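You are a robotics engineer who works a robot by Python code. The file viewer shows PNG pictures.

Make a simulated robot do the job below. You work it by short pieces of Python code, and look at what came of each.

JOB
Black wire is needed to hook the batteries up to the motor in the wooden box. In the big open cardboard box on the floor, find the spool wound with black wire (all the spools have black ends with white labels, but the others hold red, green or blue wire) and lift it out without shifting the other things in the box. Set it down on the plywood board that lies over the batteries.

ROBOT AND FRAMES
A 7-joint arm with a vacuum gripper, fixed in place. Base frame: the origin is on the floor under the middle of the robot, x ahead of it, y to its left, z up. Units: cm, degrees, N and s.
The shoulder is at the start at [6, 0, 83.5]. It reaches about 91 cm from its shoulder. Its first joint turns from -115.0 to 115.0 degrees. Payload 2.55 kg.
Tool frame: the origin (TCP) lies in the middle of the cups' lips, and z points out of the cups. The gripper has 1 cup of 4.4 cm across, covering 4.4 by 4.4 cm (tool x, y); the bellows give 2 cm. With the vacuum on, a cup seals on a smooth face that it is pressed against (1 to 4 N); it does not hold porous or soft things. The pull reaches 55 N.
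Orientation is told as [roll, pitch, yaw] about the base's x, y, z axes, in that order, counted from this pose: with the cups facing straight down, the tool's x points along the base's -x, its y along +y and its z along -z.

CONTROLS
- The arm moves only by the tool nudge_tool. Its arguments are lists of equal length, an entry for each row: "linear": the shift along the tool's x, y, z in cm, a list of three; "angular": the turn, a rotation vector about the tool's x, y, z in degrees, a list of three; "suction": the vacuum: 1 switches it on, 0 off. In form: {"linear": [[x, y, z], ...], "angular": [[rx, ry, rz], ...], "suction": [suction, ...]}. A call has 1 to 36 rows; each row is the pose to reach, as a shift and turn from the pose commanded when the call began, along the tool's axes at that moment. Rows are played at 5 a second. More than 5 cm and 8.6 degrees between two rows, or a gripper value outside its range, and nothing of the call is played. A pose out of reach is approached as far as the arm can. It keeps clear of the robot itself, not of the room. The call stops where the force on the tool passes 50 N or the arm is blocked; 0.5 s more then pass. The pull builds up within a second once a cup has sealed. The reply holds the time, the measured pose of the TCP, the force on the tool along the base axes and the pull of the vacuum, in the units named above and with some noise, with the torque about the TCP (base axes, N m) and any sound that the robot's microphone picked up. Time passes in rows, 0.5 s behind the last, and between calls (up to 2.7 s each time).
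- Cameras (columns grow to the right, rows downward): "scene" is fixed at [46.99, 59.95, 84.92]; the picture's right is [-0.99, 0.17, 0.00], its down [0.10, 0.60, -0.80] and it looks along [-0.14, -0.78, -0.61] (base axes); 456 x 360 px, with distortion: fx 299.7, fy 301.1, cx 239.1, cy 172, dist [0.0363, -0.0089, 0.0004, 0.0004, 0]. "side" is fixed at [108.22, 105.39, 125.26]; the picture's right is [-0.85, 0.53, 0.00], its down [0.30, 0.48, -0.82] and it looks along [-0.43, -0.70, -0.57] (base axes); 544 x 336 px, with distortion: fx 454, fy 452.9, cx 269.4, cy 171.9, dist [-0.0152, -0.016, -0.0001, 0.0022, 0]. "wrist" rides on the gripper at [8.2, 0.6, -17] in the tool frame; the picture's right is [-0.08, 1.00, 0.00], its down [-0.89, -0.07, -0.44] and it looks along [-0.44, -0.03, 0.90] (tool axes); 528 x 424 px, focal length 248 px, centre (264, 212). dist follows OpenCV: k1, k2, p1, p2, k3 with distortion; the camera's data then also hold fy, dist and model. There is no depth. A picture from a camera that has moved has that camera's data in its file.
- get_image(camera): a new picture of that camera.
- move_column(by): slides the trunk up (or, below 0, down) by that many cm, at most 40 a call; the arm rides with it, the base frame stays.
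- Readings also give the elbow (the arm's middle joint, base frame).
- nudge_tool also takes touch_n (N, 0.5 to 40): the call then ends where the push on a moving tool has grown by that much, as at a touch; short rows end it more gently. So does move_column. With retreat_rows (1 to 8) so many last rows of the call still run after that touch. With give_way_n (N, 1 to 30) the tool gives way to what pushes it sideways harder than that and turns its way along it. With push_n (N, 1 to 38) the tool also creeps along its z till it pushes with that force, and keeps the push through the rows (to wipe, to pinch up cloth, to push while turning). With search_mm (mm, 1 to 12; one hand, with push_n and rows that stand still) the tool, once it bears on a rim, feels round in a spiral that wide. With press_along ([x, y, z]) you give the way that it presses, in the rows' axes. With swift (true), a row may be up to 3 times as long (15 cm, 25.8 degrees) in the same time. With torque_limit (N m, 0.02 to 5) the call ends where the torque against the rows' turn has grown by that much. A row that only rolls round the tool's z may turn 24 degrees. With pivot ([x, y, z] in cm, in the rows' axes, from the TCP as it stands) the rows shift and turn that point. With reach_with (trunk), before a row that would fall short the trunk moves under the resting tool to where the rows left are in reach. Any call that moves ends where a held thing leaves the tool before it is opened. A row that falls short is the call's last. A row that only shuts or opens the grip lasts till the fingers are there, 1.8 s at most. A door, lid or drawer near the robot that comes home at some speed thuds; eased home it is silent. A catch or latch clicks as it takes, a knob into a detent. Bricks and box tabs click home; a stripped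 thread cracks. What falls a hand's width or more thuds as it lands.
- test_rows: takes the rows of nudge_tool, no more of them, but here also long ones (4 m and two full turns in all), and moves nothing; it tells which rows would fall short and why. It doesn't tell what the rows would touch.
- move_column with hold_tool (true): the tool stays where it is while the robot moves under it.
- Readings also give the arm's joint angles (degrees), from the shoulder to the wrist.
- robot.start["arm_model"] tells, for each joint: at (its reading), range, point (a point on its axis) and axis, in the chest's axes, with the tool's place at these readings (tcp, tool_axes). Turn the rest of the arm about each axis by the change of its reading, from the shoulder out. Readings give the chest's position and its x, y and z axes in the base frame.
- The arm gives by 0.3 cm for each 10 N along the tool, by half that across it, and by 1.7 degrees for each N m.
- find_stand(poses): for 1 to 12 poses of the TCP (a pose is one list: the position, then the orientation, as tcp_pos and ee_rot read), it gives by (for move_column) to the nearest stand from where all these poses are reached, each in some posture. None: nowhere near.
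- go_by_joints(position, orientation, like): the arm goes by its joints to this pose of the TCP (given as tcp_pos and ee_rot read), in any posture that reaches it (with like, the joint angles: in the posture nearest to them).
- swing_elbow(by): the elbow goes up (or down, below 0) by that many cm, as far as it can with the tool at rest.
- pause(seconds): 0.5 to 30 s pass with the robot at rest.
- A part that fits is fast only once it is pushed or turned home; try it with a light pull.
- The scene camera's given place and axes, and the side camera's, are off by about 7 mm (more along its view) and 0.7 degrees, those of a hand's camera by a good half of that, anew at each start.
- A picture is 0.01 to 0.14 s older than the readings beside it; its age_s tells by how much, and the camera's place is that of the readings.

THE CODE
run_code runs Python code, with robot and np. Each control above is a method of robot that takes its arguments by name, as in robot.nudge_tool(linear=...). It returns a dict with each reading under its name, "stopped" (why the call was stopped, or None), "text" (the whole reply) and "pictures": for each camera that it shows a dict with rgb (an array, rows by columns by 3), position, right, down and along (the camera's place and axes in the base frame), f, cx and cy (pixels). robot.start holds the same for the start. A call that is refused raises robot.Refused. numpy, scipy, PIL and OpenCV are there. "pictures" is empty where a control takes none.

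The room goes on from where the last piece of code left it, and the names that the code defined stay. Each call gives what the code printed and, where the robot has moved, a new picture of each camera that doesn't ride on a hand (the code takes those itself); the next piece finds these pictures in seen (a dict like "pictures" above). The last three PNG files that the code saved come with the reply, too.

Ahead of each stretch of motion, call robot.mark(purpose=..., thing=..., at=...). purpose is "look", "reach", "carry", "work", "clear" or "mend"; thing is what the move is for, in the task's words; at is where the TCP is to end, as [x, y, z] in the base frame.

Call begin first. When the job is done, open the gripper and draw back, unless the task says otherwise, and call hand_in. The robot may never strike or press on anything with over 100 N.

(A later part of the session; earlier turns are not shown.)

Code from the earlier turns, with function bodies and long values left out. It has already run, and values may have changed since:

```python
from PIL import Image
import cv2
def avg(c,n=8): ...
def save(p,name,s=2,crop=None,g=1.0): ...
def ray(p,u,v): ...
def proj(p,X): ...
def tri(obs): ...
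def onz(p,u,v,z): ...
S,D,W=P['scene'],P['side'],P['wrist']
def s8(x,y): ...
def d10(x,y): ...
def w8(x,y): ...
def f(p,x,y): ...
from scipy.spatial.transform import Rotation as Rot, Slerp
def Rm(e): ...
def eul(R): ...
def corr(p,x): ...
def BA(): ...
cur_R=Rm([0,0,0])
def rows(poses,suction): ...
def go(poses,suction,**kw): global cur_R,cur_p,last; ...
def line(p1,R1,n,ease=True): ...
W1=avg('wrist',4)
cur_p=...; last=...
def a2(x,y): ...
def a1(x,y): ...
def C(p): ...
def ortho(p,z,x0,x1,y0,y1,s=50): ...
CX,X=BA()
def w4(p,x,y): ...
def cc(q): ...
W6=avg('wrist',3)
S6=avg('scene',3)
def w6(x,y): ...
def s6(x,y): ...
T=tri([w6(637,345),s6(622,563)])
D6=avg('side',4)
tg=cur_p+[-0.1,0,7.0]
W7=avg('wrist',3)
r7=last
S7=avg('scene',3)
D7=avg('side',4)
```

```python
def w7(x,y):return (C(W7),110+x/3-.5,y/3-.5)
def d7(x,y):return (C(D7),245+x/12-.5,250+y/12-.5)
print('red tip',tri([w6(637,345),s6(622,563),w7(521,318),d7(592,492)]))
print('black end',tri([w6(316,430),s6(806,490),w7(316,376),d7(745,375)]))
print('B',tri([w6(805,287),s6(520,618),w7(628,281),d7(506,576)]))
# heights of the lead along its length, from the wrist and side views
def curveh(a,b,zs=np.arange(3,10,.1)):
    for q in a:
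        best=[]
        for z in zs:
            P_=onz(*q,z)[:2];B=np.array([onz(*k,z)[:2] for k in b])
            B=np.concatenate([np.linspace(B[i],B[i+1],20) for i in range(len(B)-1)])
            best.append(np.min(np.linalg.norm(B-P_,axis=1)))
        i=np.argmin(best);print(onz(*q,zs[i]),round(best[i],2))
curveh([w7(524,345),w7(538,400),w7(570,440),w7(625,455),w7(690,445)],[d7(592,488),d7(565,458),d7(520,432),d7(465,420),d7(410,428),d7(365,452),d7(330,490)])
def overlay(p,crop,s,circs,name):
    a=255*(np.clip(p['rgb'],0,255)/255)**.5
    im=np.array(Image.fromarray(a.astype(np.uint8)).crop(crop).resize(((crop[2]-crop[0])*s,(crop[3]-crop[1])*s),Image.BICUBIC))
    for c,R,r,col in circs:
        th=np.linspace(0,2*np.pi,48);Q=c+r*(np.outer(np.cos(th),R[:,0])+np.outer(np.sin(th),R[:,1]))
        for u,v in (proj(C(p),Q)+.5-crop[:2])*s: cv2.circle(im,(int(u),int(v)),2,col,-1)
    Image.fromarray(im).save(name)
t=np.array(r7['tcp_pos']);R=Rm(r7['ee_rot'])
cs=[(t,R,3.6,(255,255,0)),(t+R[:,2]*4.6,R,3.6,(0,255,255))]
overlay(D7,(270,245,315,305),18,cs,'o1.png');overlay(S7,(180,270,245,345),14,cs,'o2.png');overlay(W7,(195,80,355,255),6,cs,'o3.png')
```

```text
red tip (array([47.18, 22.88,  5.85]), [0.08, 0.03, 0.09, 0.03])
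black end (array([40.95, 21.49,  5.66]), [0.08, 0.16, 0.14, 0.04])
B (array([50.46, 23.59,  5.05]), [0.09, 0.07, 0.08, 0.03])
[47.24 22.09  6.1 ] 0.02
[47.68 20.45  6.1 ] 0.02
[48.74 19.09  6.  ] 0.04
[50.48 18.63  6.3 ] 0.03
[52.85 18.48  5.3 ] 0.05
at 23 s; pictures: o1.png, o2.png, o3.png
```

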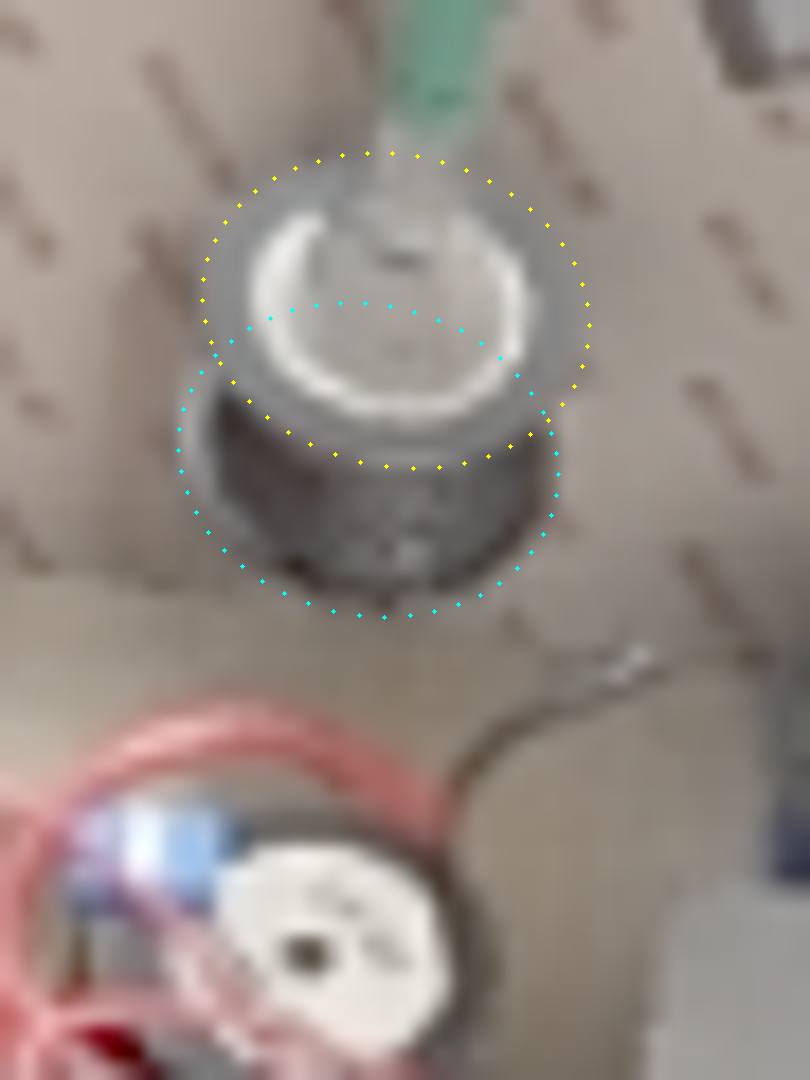

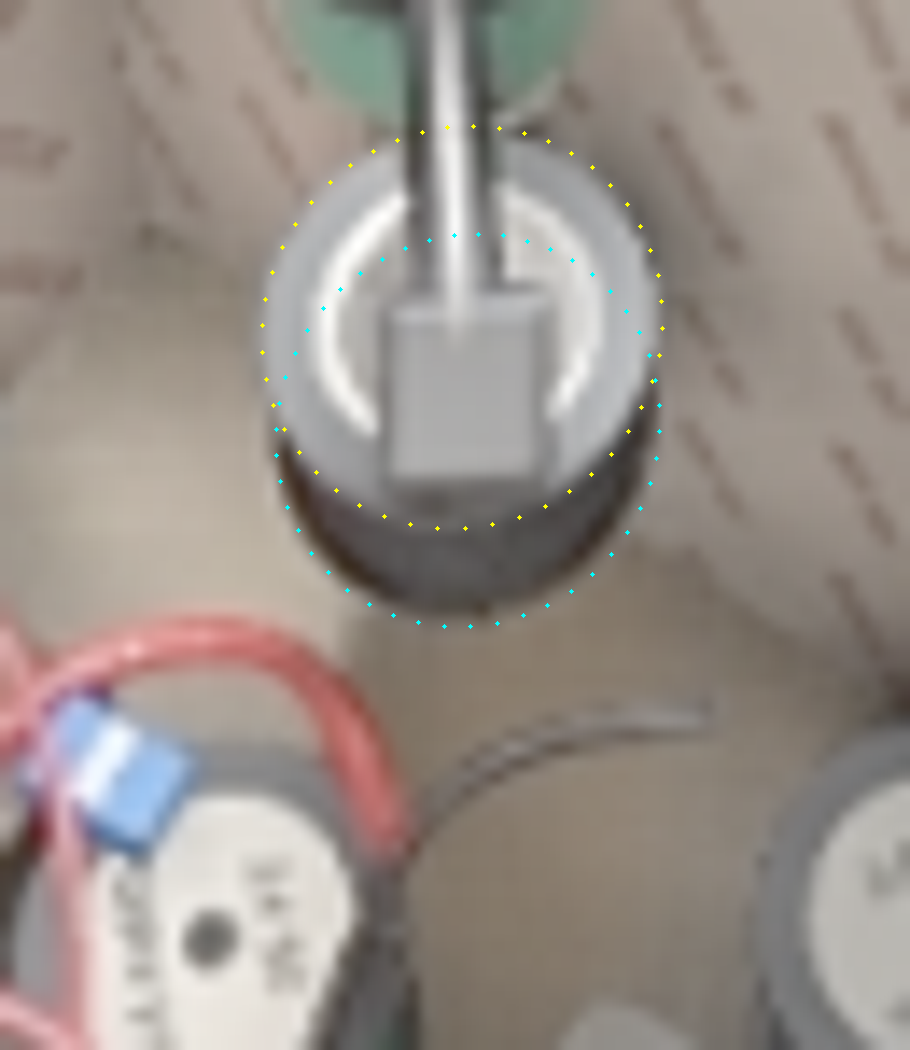

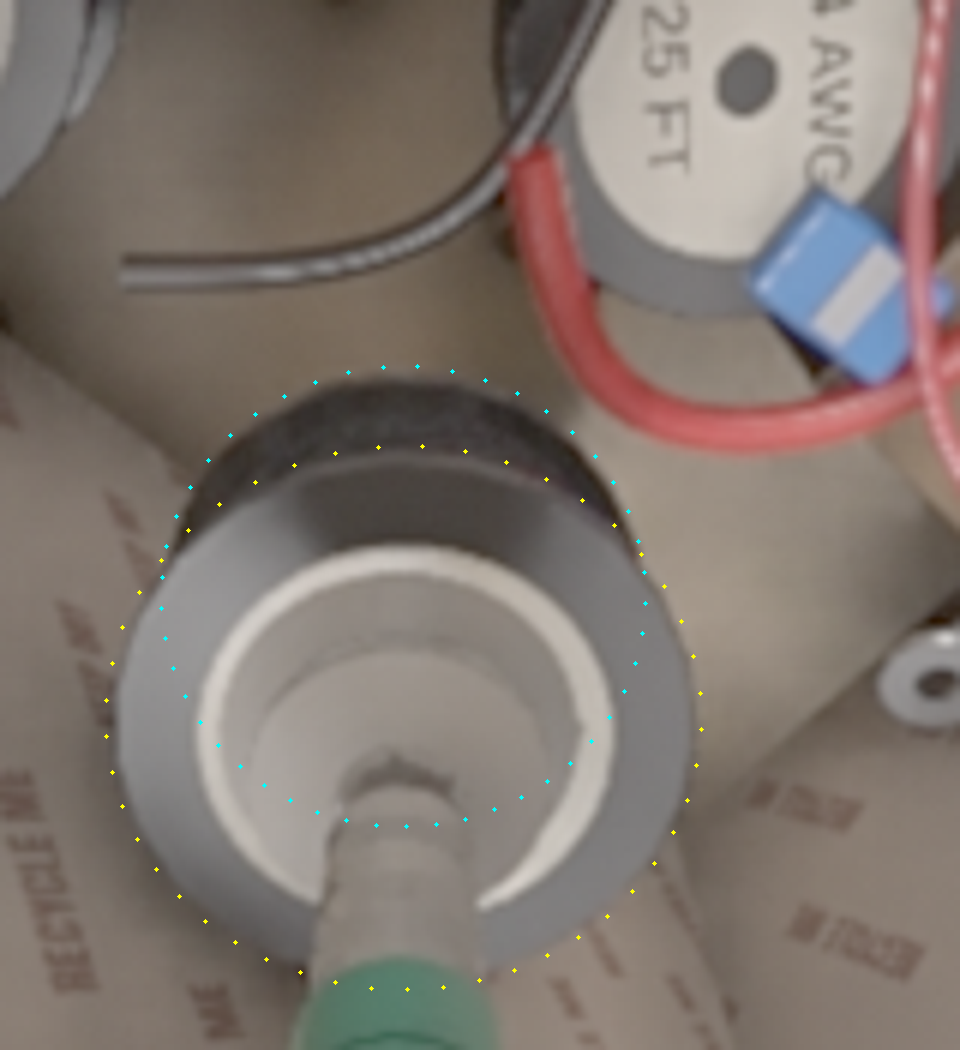

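```python
print(cur_p)
robot.mark(purpose='mend',thing='red lead in the cardboard box',at=[50.2,14.9,10.6])
way=[[45.7,17.7,13.7],[46.7,17.65,13.2],[47.5,17.6,12.5],[47.95,17.55,11.8],[48.1,17.45,11.3],[48.3,17.15,11.08],[48.6,16.75,10.95],[48.9,16.35,10.83],[49.2,15.95,10.73],[49.5,15.55,10.66],[49.8,15.2,10.62],[50.15,14.85,10.6]]
go([(np.array(w),cur_R) for w in way],1,touch_n=4)
W8=avg('wrist',3);W8['n']='wrist';r8=last
save(W8,'wrist8.png',3,(110,0,528,290),0.6)
S8=avg('scene',3);S8['n']='scene';save(S8,'scene.png',8,(130,260,290,360),0.6)
D8=avg('side',4);D8['n']='side';save(D8,'side.png',12,(245,250,345,320),0.55)
```

```text
[44.8  17.72 13.96]
t: 26.9
tcp_pos: [50.3, 15.09, 10.69]
ee_rot: [-0.1, -7.9, -88.1]
force: [-0.5, 0.4, -0.9]
ft_torque: [0.04, 0.04, 0.04]
pull: 54.4
joint angles: [-22.9, 60.2, 28.4, 61.7, -13.3, 33.4, 122.3]
elbow: [33.07, 11.14, 63.52]
joints allow a turn about the tool's z of: [50.0, -290.0]
trunk travel left (down, up): [-13.9, 85.1]
chest position: [-0.09, -0.0, 58.78]
chest axes: [[1.0, 0.0, 0.0022], [0.0, 1.0, -0.0009], [-0.0022, 0.0009, 1.0]]
at 27 s; pictures: scene, side, wrist8.png, scene.png, side.png
```

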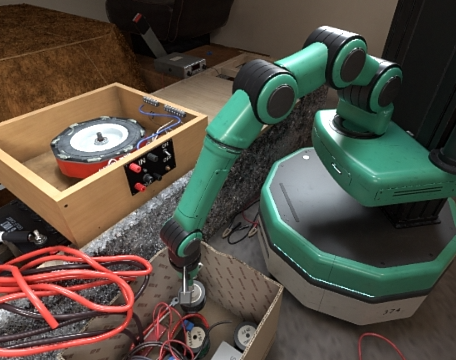

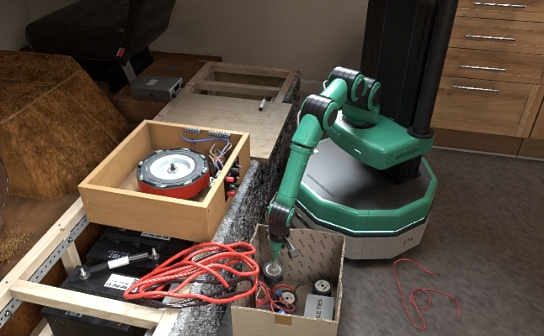

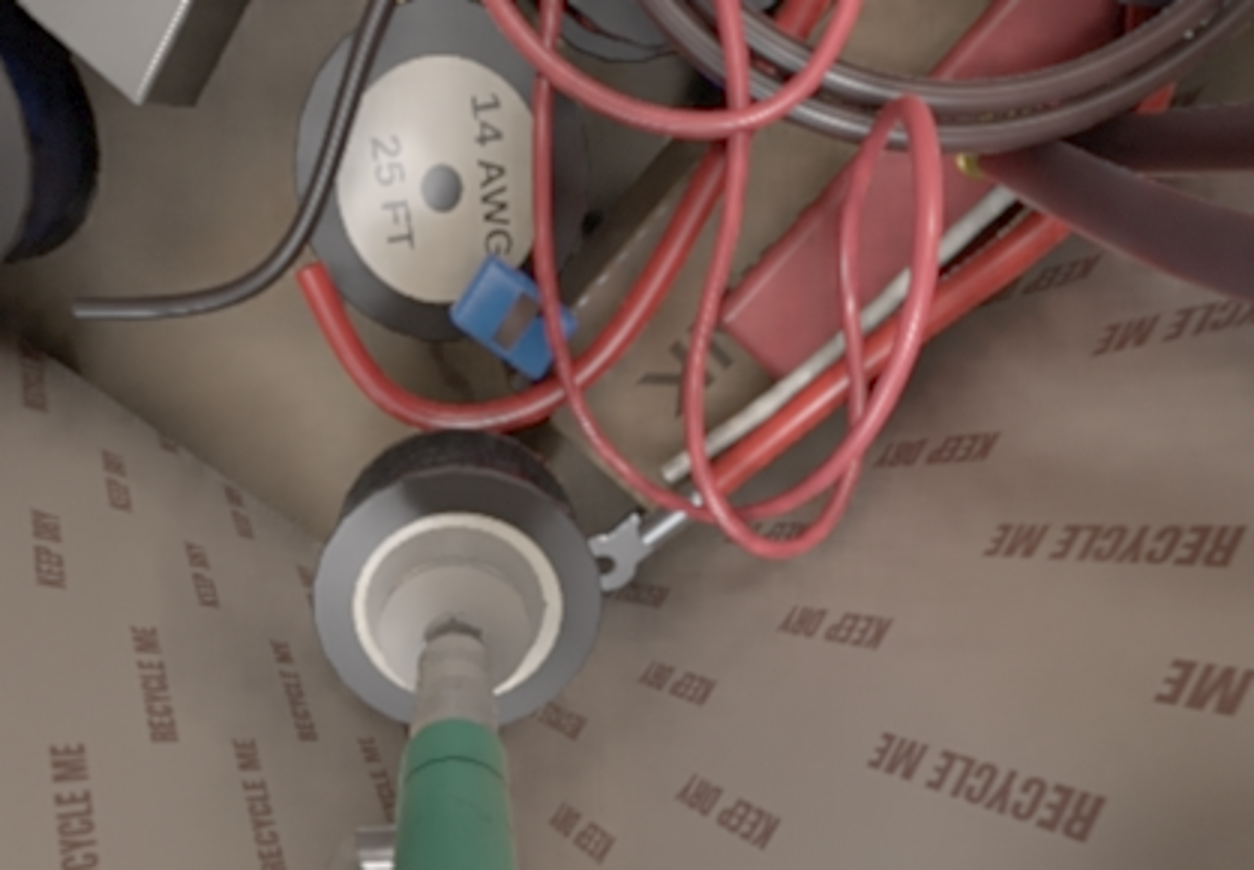

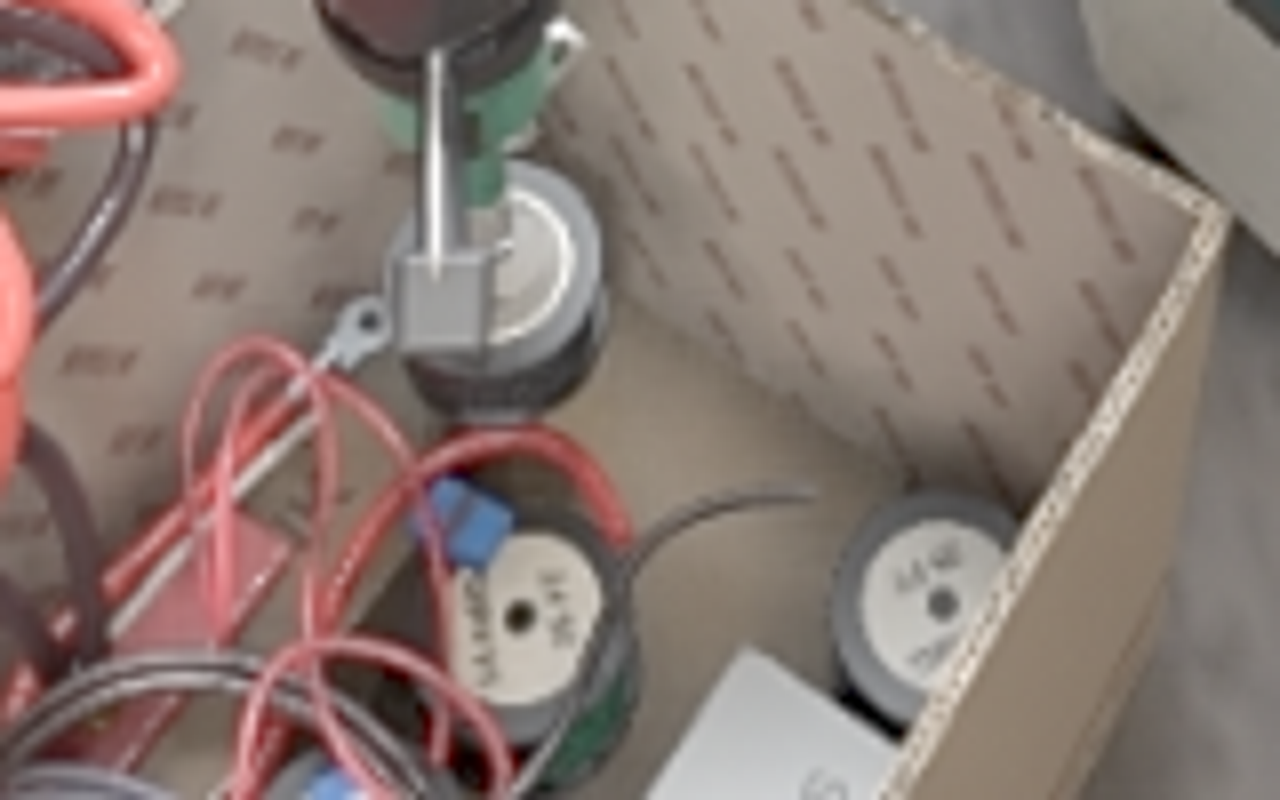

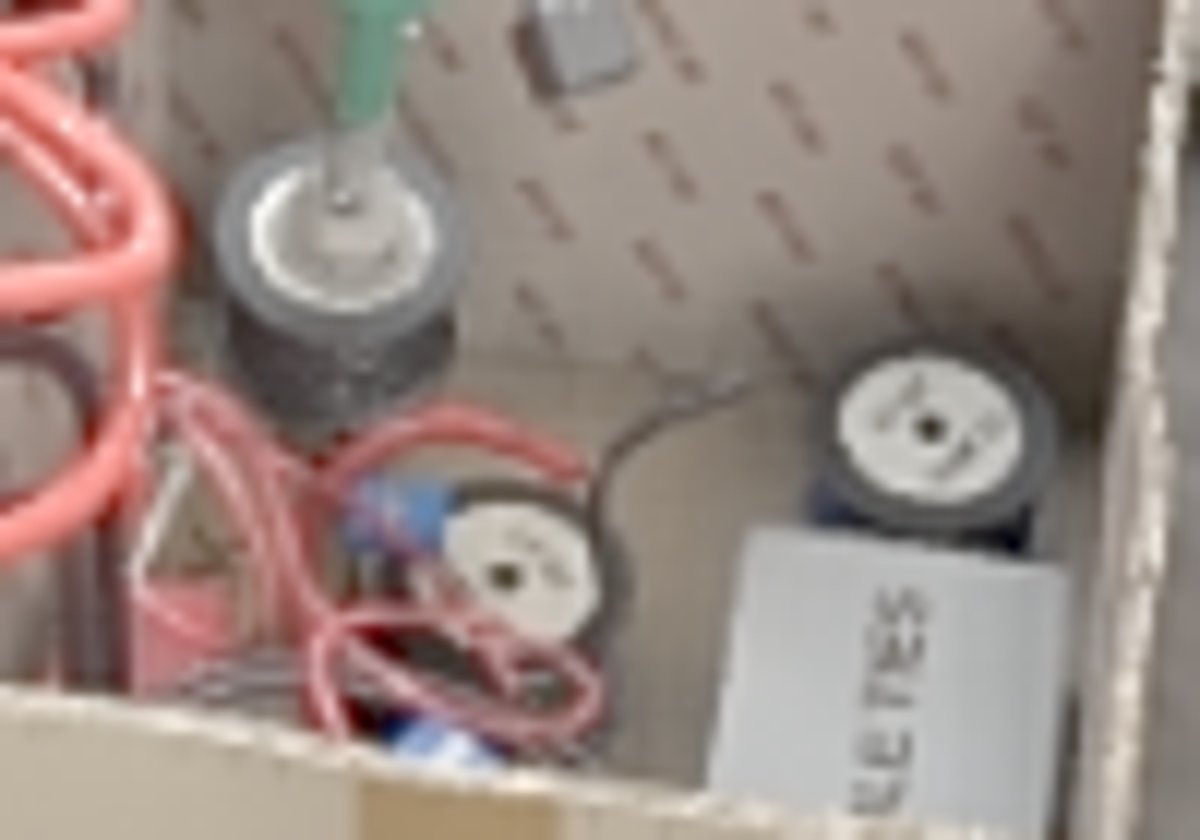

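```python
T=tri([(C(W8),110+309/3-.5,266/3-.5),(C(S8),130+621/8-.5,260+543/8-.5),(C(D8),245+585/12-.5,250+478/12-.5)]);print('tip',T,np.linalg.norm(T[0]-X['redtip']))
Ru=Rm([0,0,-88])
for zc in (55,50,46):
    way=[([48.5,16,22],Rm([0,-4,-88])),([47.5,16,34],Ru),([45,12,zc-3],Rm([0,0,-92])),([40,-5,zc],Rm([0,0,-110])),([35,-22,zc],Rm([0,0,-130])),([33,-35,44],Rm([0,0,-145])),([33,-35,38],Rm([0,0,-145]))]
    print(zc,robot.test_rows(**rows(way,1))['text'])
Image.fromarray(ortho(S,34.4,-10,80,-85,5,10)).save('o1.png')
Image.fromarray(ortho(W,34.4,-10,80,-85,5,10)).save('o2.png')
```

```text
tip (array([47.11, 22.25,  5.81]), [0.09, 0.07, 0.14]) 4.569724963178379
55 would fall short: row 3, 4, 5, 6 (row 3: joint 6 at its end (1 is at the shoulder); short by 7.5 cm and 2.0 degrees; another posture of the arm reaches the last pose; with reach_with the robot looks for a place from which the rows are in reach)
50 would fall short: row 3, 4, 5, 6 (row 3: joint 3, 6 at its end (1 is at the shoulder); short by 1.3 cm and 1.0 degrees; another posture of the arm reaches the last pose; with reach_with the robot looks for a place from which the rows are in reach)
46 every row is in reach
at 27 s; pictures: scene, side, o1.png, o2.png
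```

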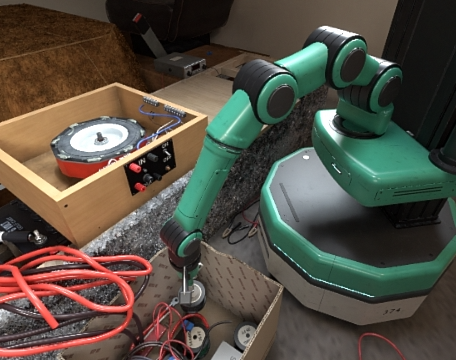

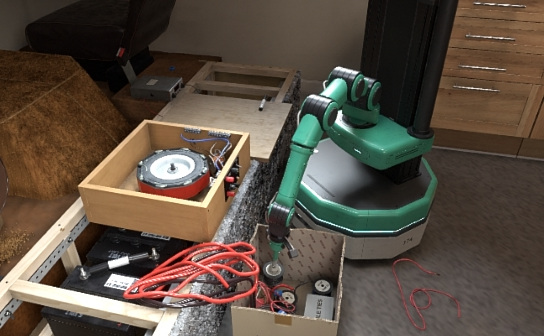

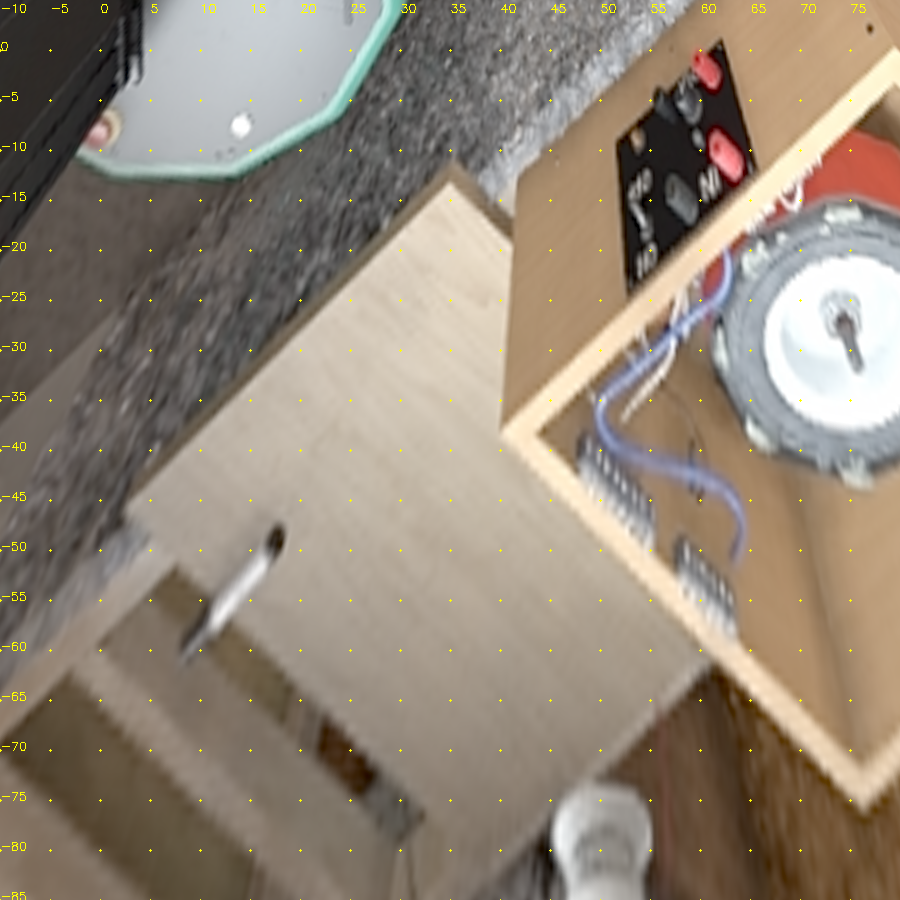

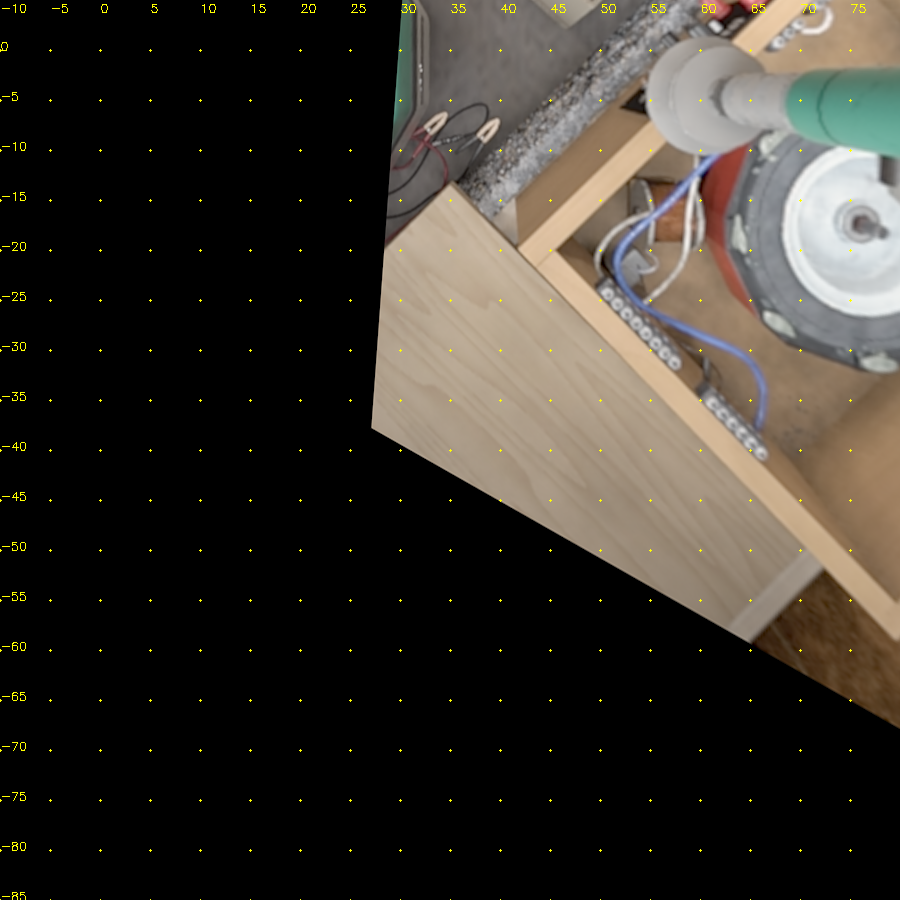

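```python
robot.mark(purpose='carry',thing='spool wound with black wire',at=[33,-35,39])
go(line([48.5,17,34],Ru,11),1)
if last['stopped'] is None and last['pull']>40:
    last=robot.move_column(by=22);print(last['text']);cur_p=cur_p+[0,0,22]
from scipy.interpolate import CubicSpline
def spline(way,R1,n):
    Pw=np.array([cur_p]+way,float);s=np.r_[0,np.cumsum(np.linalg.norm(np.diff(Pw,axis=0),axis=1))];cs=CubicSpline(s/s[-1],Pw,bc_type='natural')
    sl=Slerp([0,1],Rot.from_matrix([cur_R,R1]));o=[]
    for i in range(1,n+1):
        t=i/n;t=t*t*(3-2*t);o.append((cs(t),sl(t).as_matrix()))
    return o
path=spline([[44,2,56.5],[38,-15,56],[34,-29,51],[33,-35,41.5]],Ru,22)
print(np.array([p for p,_ in path]).round(1))
print(robot.test_rows(**rows(path,1))['text'])
save(avg('scene',3),'scene.png',2.5,None,0.7)
```

```text
t: 29.5
tcp_pos: [48.6, 17.23, 33.97]
ee_rot: [-0.1, -0.2, -87.8]
force: [-0.1, 0.2, -1.6]
ft_torque: [-0.01, -0.03, 0.02]
pull: 55.0
joint angles: [-21.8, 24.0, 25.6, 84.0, -0.1, 46.5, 109.8]
elbow: [25.19, 7.88, 80.45]
joints allow a turn about the tool's z of: [60.0, -280.0]
trunk travel left (down, up): [-13.9, 85.1]
chest position: [-0.1, -0.02, 58.78]
chest axes: [[1.0, 0.0, 0.0024], [0.0, 1.0, -0.0005], [-0.0024, 0.0005, 1.0]]
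t: 32.6
tcp_pos: [48.58, 17.24, 56.0]
ee_rot: [-0.1, -0.2, -87.8]
force: [-0.7, -0.6, -2.0]
ft_torque: [0.02, -0.03, -0.02]
pull: 54.7
joint angles: [-21.9, 24.4, 24.8, 84.6, -0.1, 46.3, 109.8]
elbow: [25.29, 7.74, 102.68]
trunk travel left (down, up): [-35.9, 63.1]
chest position: [-0.22, 0.06, 80.61]
chest axes: [[1.0, 0.0, 0.0024], [0.0, 1.0, -0.0005], [-0.0024, 0.0005, 1.0]]
[[ 48.4  16.6  56. ]
 [ 48.1  15.6  56.1]
 [ 47.7  14.   56.1]
 [ 47.1  11.9  56.2]
 [ 46.3   9.3  56.3]
 [ 45.4   6.4  56.4]
 [ 44.4   3.1  56.5]
 [ 43.2  -0.3  56.6]
 [ 41.9  -3.9  56.6]
 [ 40.6  -7.7  56.5]
 [ 39.2 -11.6  56.3]
 [ 37.8 -15.6  55.9]
 [ 36.5 -19.6  55.3]
 [ 35.5 -23.3  54.2]
 [ 34.6 -26.6  52.8]
 [ 34.  -29.2  50.8]
 [ 33.6 -31.1  48.6]
 [ 33.3 -32.5  46.4]
 [ 33.2 -33.6  44.4]
 [ 33.1 -34.4  42.8]
 [ 33.  -34.8  41.8]
 [ 33.  -35.   41.5]]
every row is in reach
at 33 s; pictures: scene, side, scene.png
```

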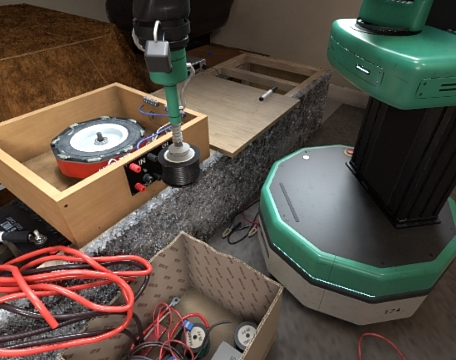

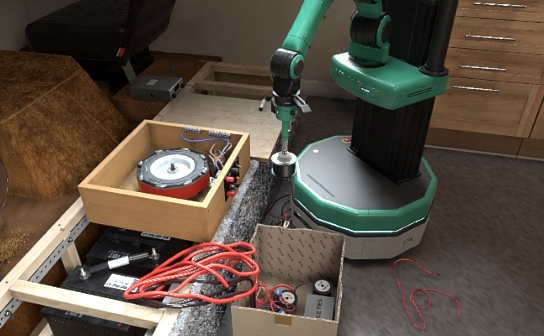

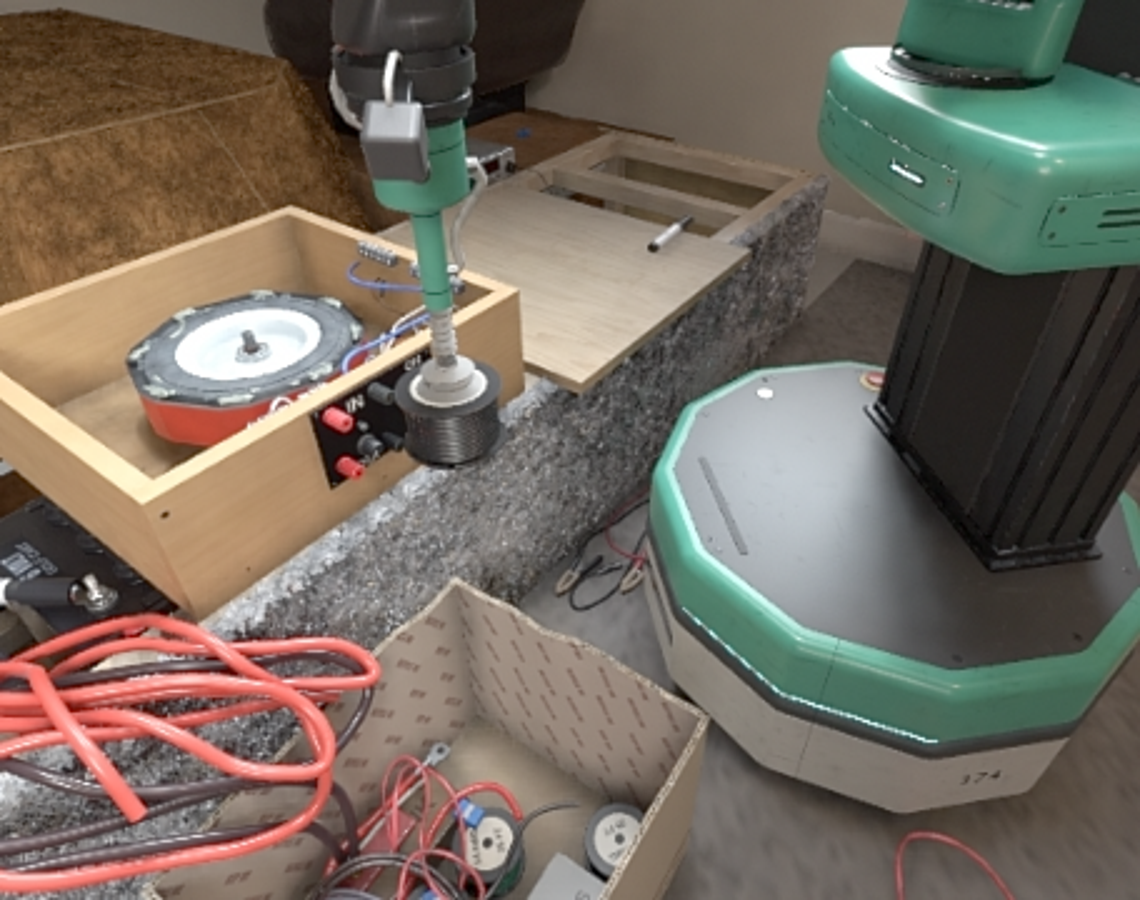

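```python
robot.mark(purpose='carry',thing='spool wound with black wire',at=[33,-35,38.8])
go(path,1)
if last['stopped'] is None:
    go([(np.array([33,-35,z]),Ru) for z in np.r_[41.1,40.6,40.2,np.arange(39.9,37.2,-0.2)]],1,touch_n=2.5)
save(avg('wrist',3),'wrist.png',2,None,0.8)
save(avg('scene',3),'scene.png',7,(160,50,320,170),0.8)
```

```text
t: 37.5
tcp_pos: [33.2, -35.08, 41.34]
ee_rot: [-0.1, -0.2, -87.8]
force: [-0.1, -0.1, -1.9]
ft_torque: [0.03, 0.01, 0.02]
pull: 55.3
joint angles: [52.1, 39.2, 32.0, 79.7, -0.2, 29.1, 35.9]
elbow: [21.99, -20.53, 94.52]
joints allow a turn about the tool's z of: [130.0, -200.0]
trunk travel left (down, up): [-35.9, 63.1]
chest position: [-0.21, 0.11, 80.51]
chest axes: [[1.0, 0.0, 0.0018], [0.0, 1.0, -0.0019], [-0.0018, 0.0019, 1.0]]
t: 40.4
tcp_pos: [33.1, -34.79, 38.76]
ee_rot: [-0.1, -0.2, -87.8]
force: [0.7, -0.1, -1.8]
ft_torque: [-0.01, 0.0, 0.01]
pull: 55.0
joint angles: [52.1, 43.2, 32.6, 77.3, -0.3, 26.9, 36.0]
elbow: [22.6, -21.05, 92.39]
joints allow a turn about the tool's z of: [130.0, -200.0]
trunk travel left (down, up): [-35.9, 63.1]
chest position: [-0.2, 0.11, 80.5]
chest axes: [[1.0, 0.0, 0.0018], [0.0, 1.0, -0.0019], [-0.0018, 0.0019, 1.0]]
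stopped in row 12: the force on the tool changed by as much as was asked; the commanded pose now lies on the row's line, as far along as the tool got
at 40 s; pictures: scene, side, wrist.png, scene.png
```

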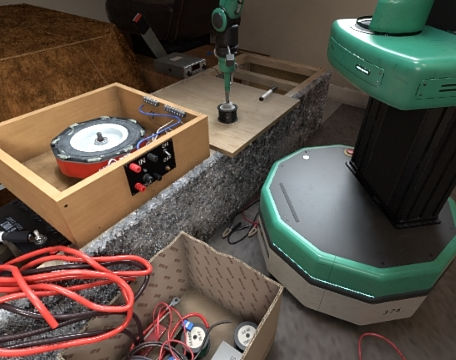

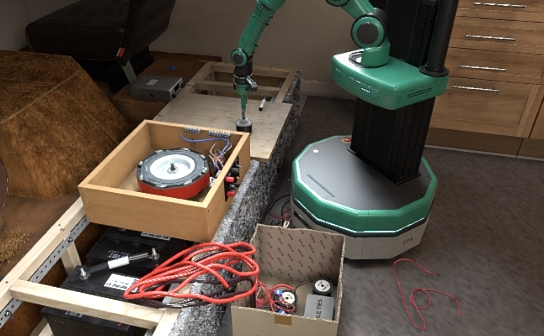

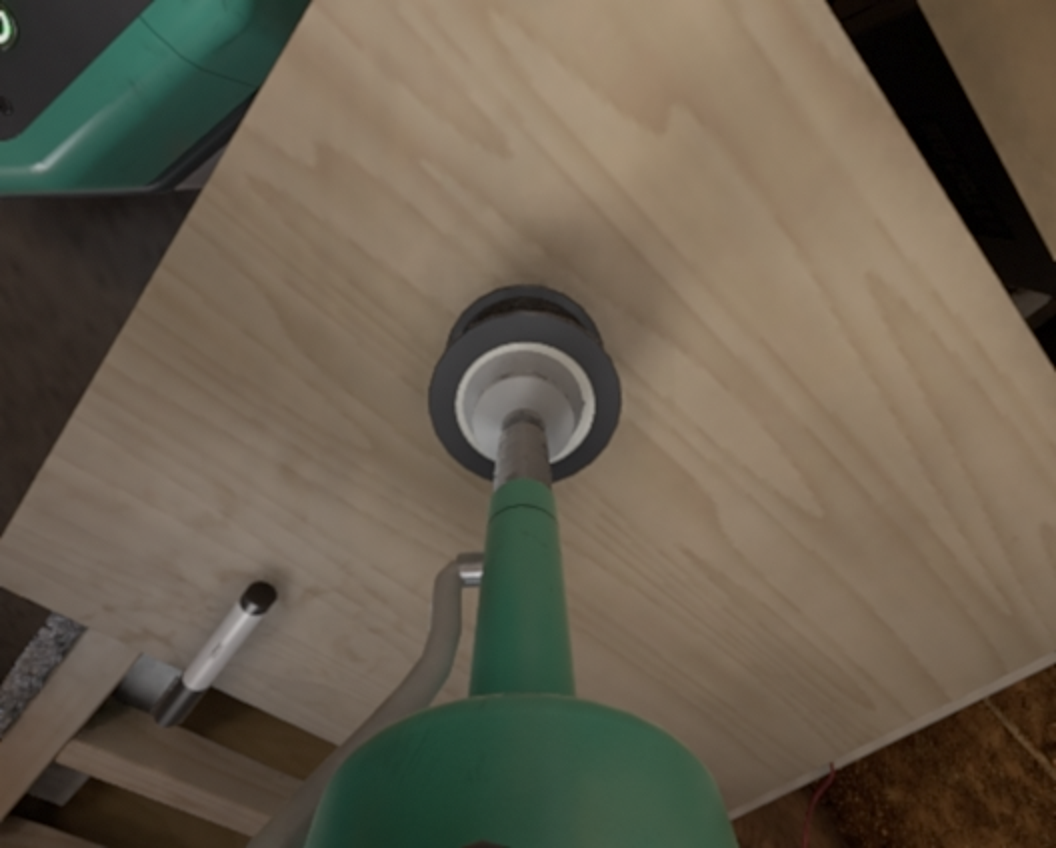

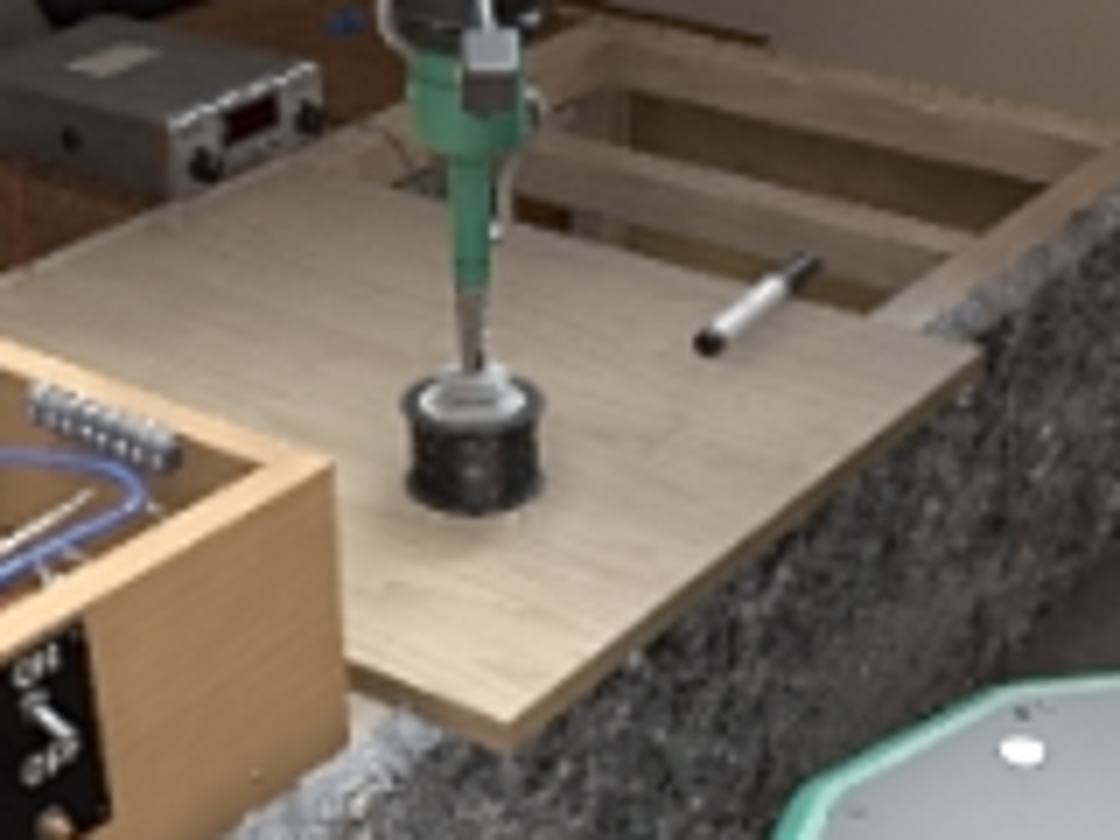

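```python
p0=cur_p.copy()
robot.mark(purpose='clear',thing='spool wound with black wire',at=(p0+[0,0,16]).tolist())
dz=[-0.15,-0.15,-0.15,-0.15,-0.15,0.3,1.5,4,7.5,11,14,16]
go([(p0+[0,0,d],cur_R) for d in dz],[1]+[0]*11)
We=avg('wrist',3);save(We,'wrist.png',2,None,0.8)
Se=avg('scene',4);save(Se,'scene.png',2.5,None,0.8)
cmp=dict(rgb=np.concatenate([S['rgb'][220:360,90:300],Se['rgb'][220:360,90:300]],0));save(cmp,'cmp.png',5,None,0.6)
```

```text
t: 43.5
tcp_pos: [33.21, -34.86, 54.51]
ee_rot: [0.2, 0.1, -87.8]
force: [-1.3, -0.5, -0.5]
ft_torque: [0.0, 0.01, -0.01]
pull: 0.0
joint angles: [52.1, 22.2, 27.1, 88.1, 0.3, 42.5, 35.6]
elbow: [18.23, -15.96, 102.31]
joints allow a turn about the tool's z of: [130.0, -200.0]
trunk travel left (down, up): [-35.9, 63.1]
chest position: [0.11, -0.16, 80.71]
chest axes: [[1.0, 0.0, -0.0004], [0.0, 1.0, 0.0003], [0.0004, -0.0003, 1.0]]
at 43 s; pictures: scene, side, wrist.png, scene.png, cmp.png
```

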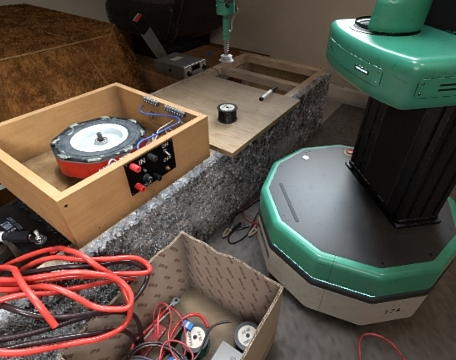

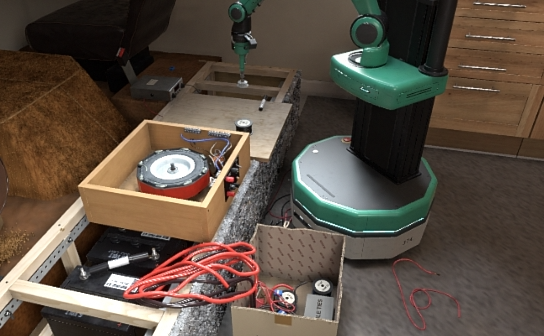

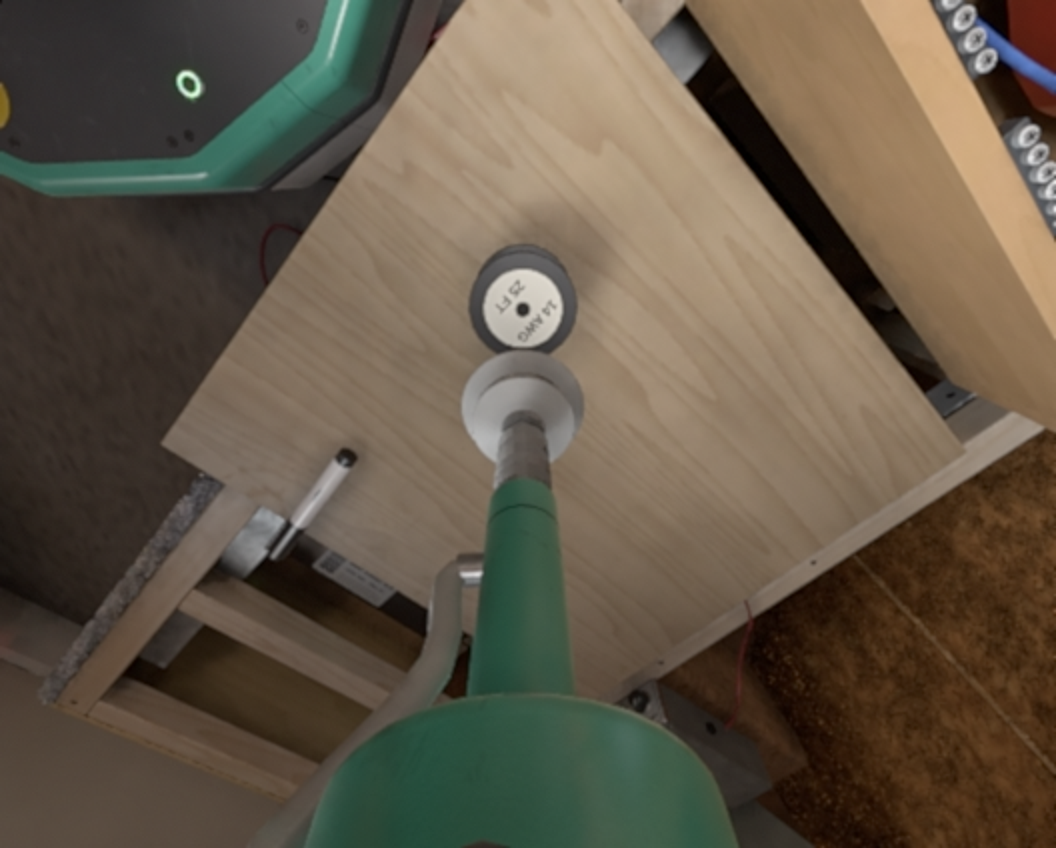

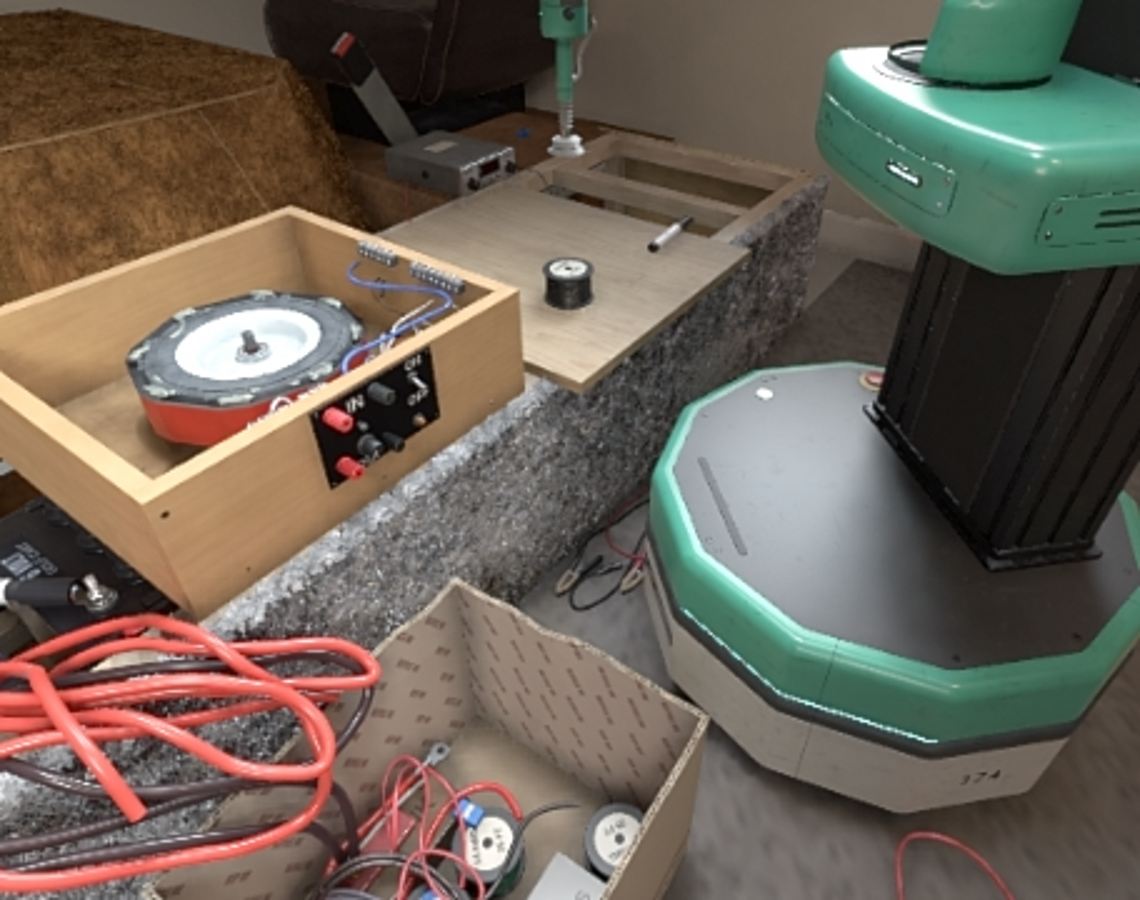

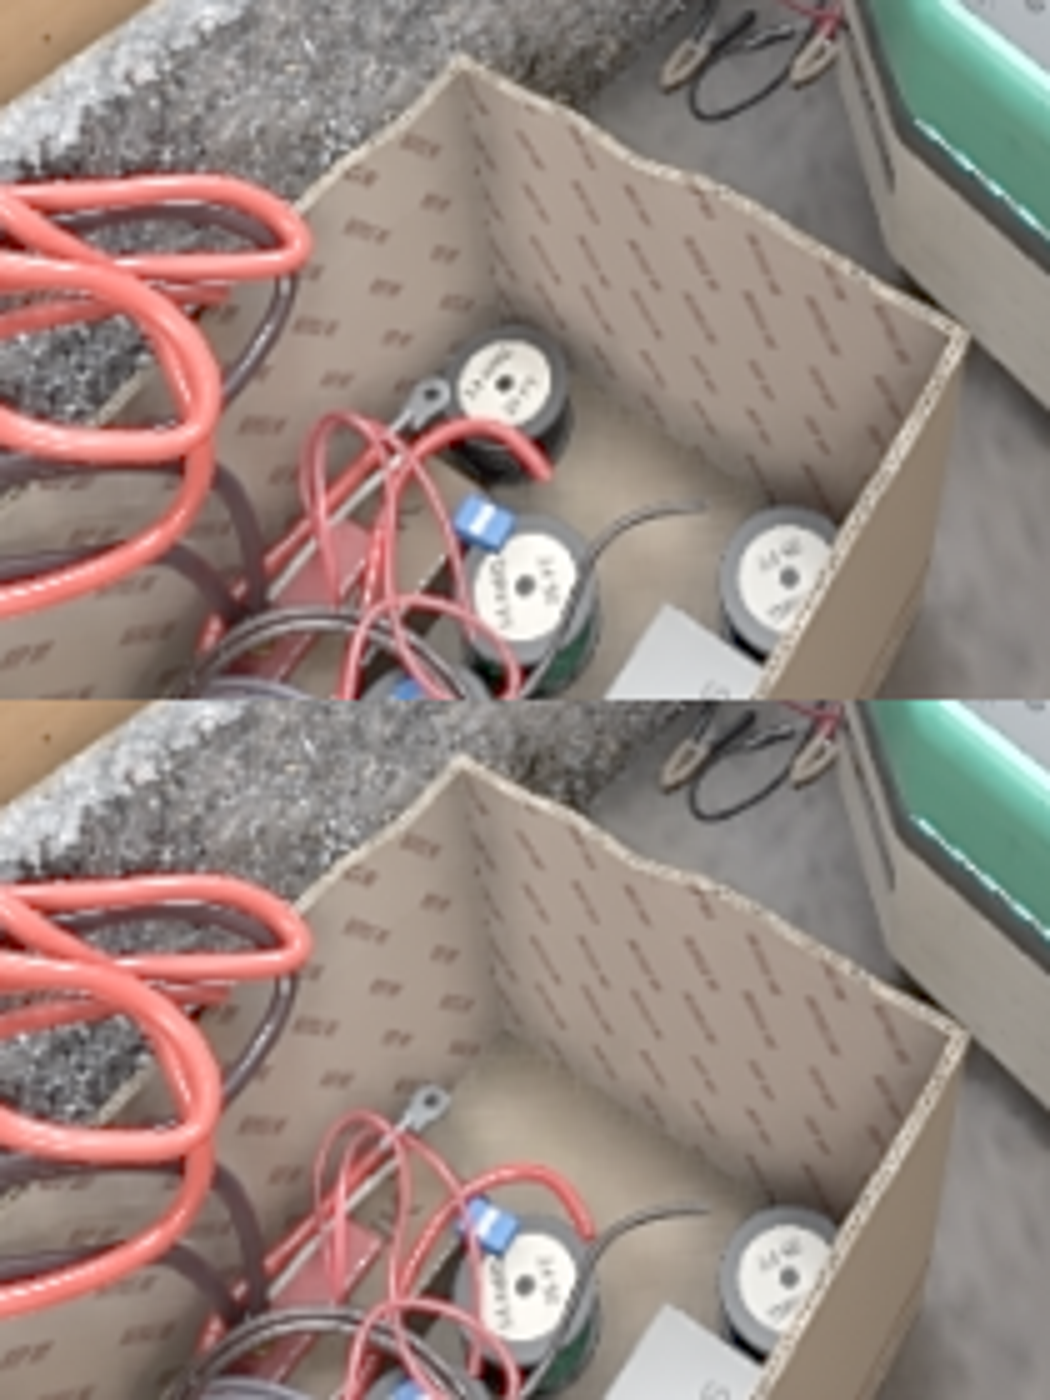

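Request:
hand_in()

```text
Handed in.
```

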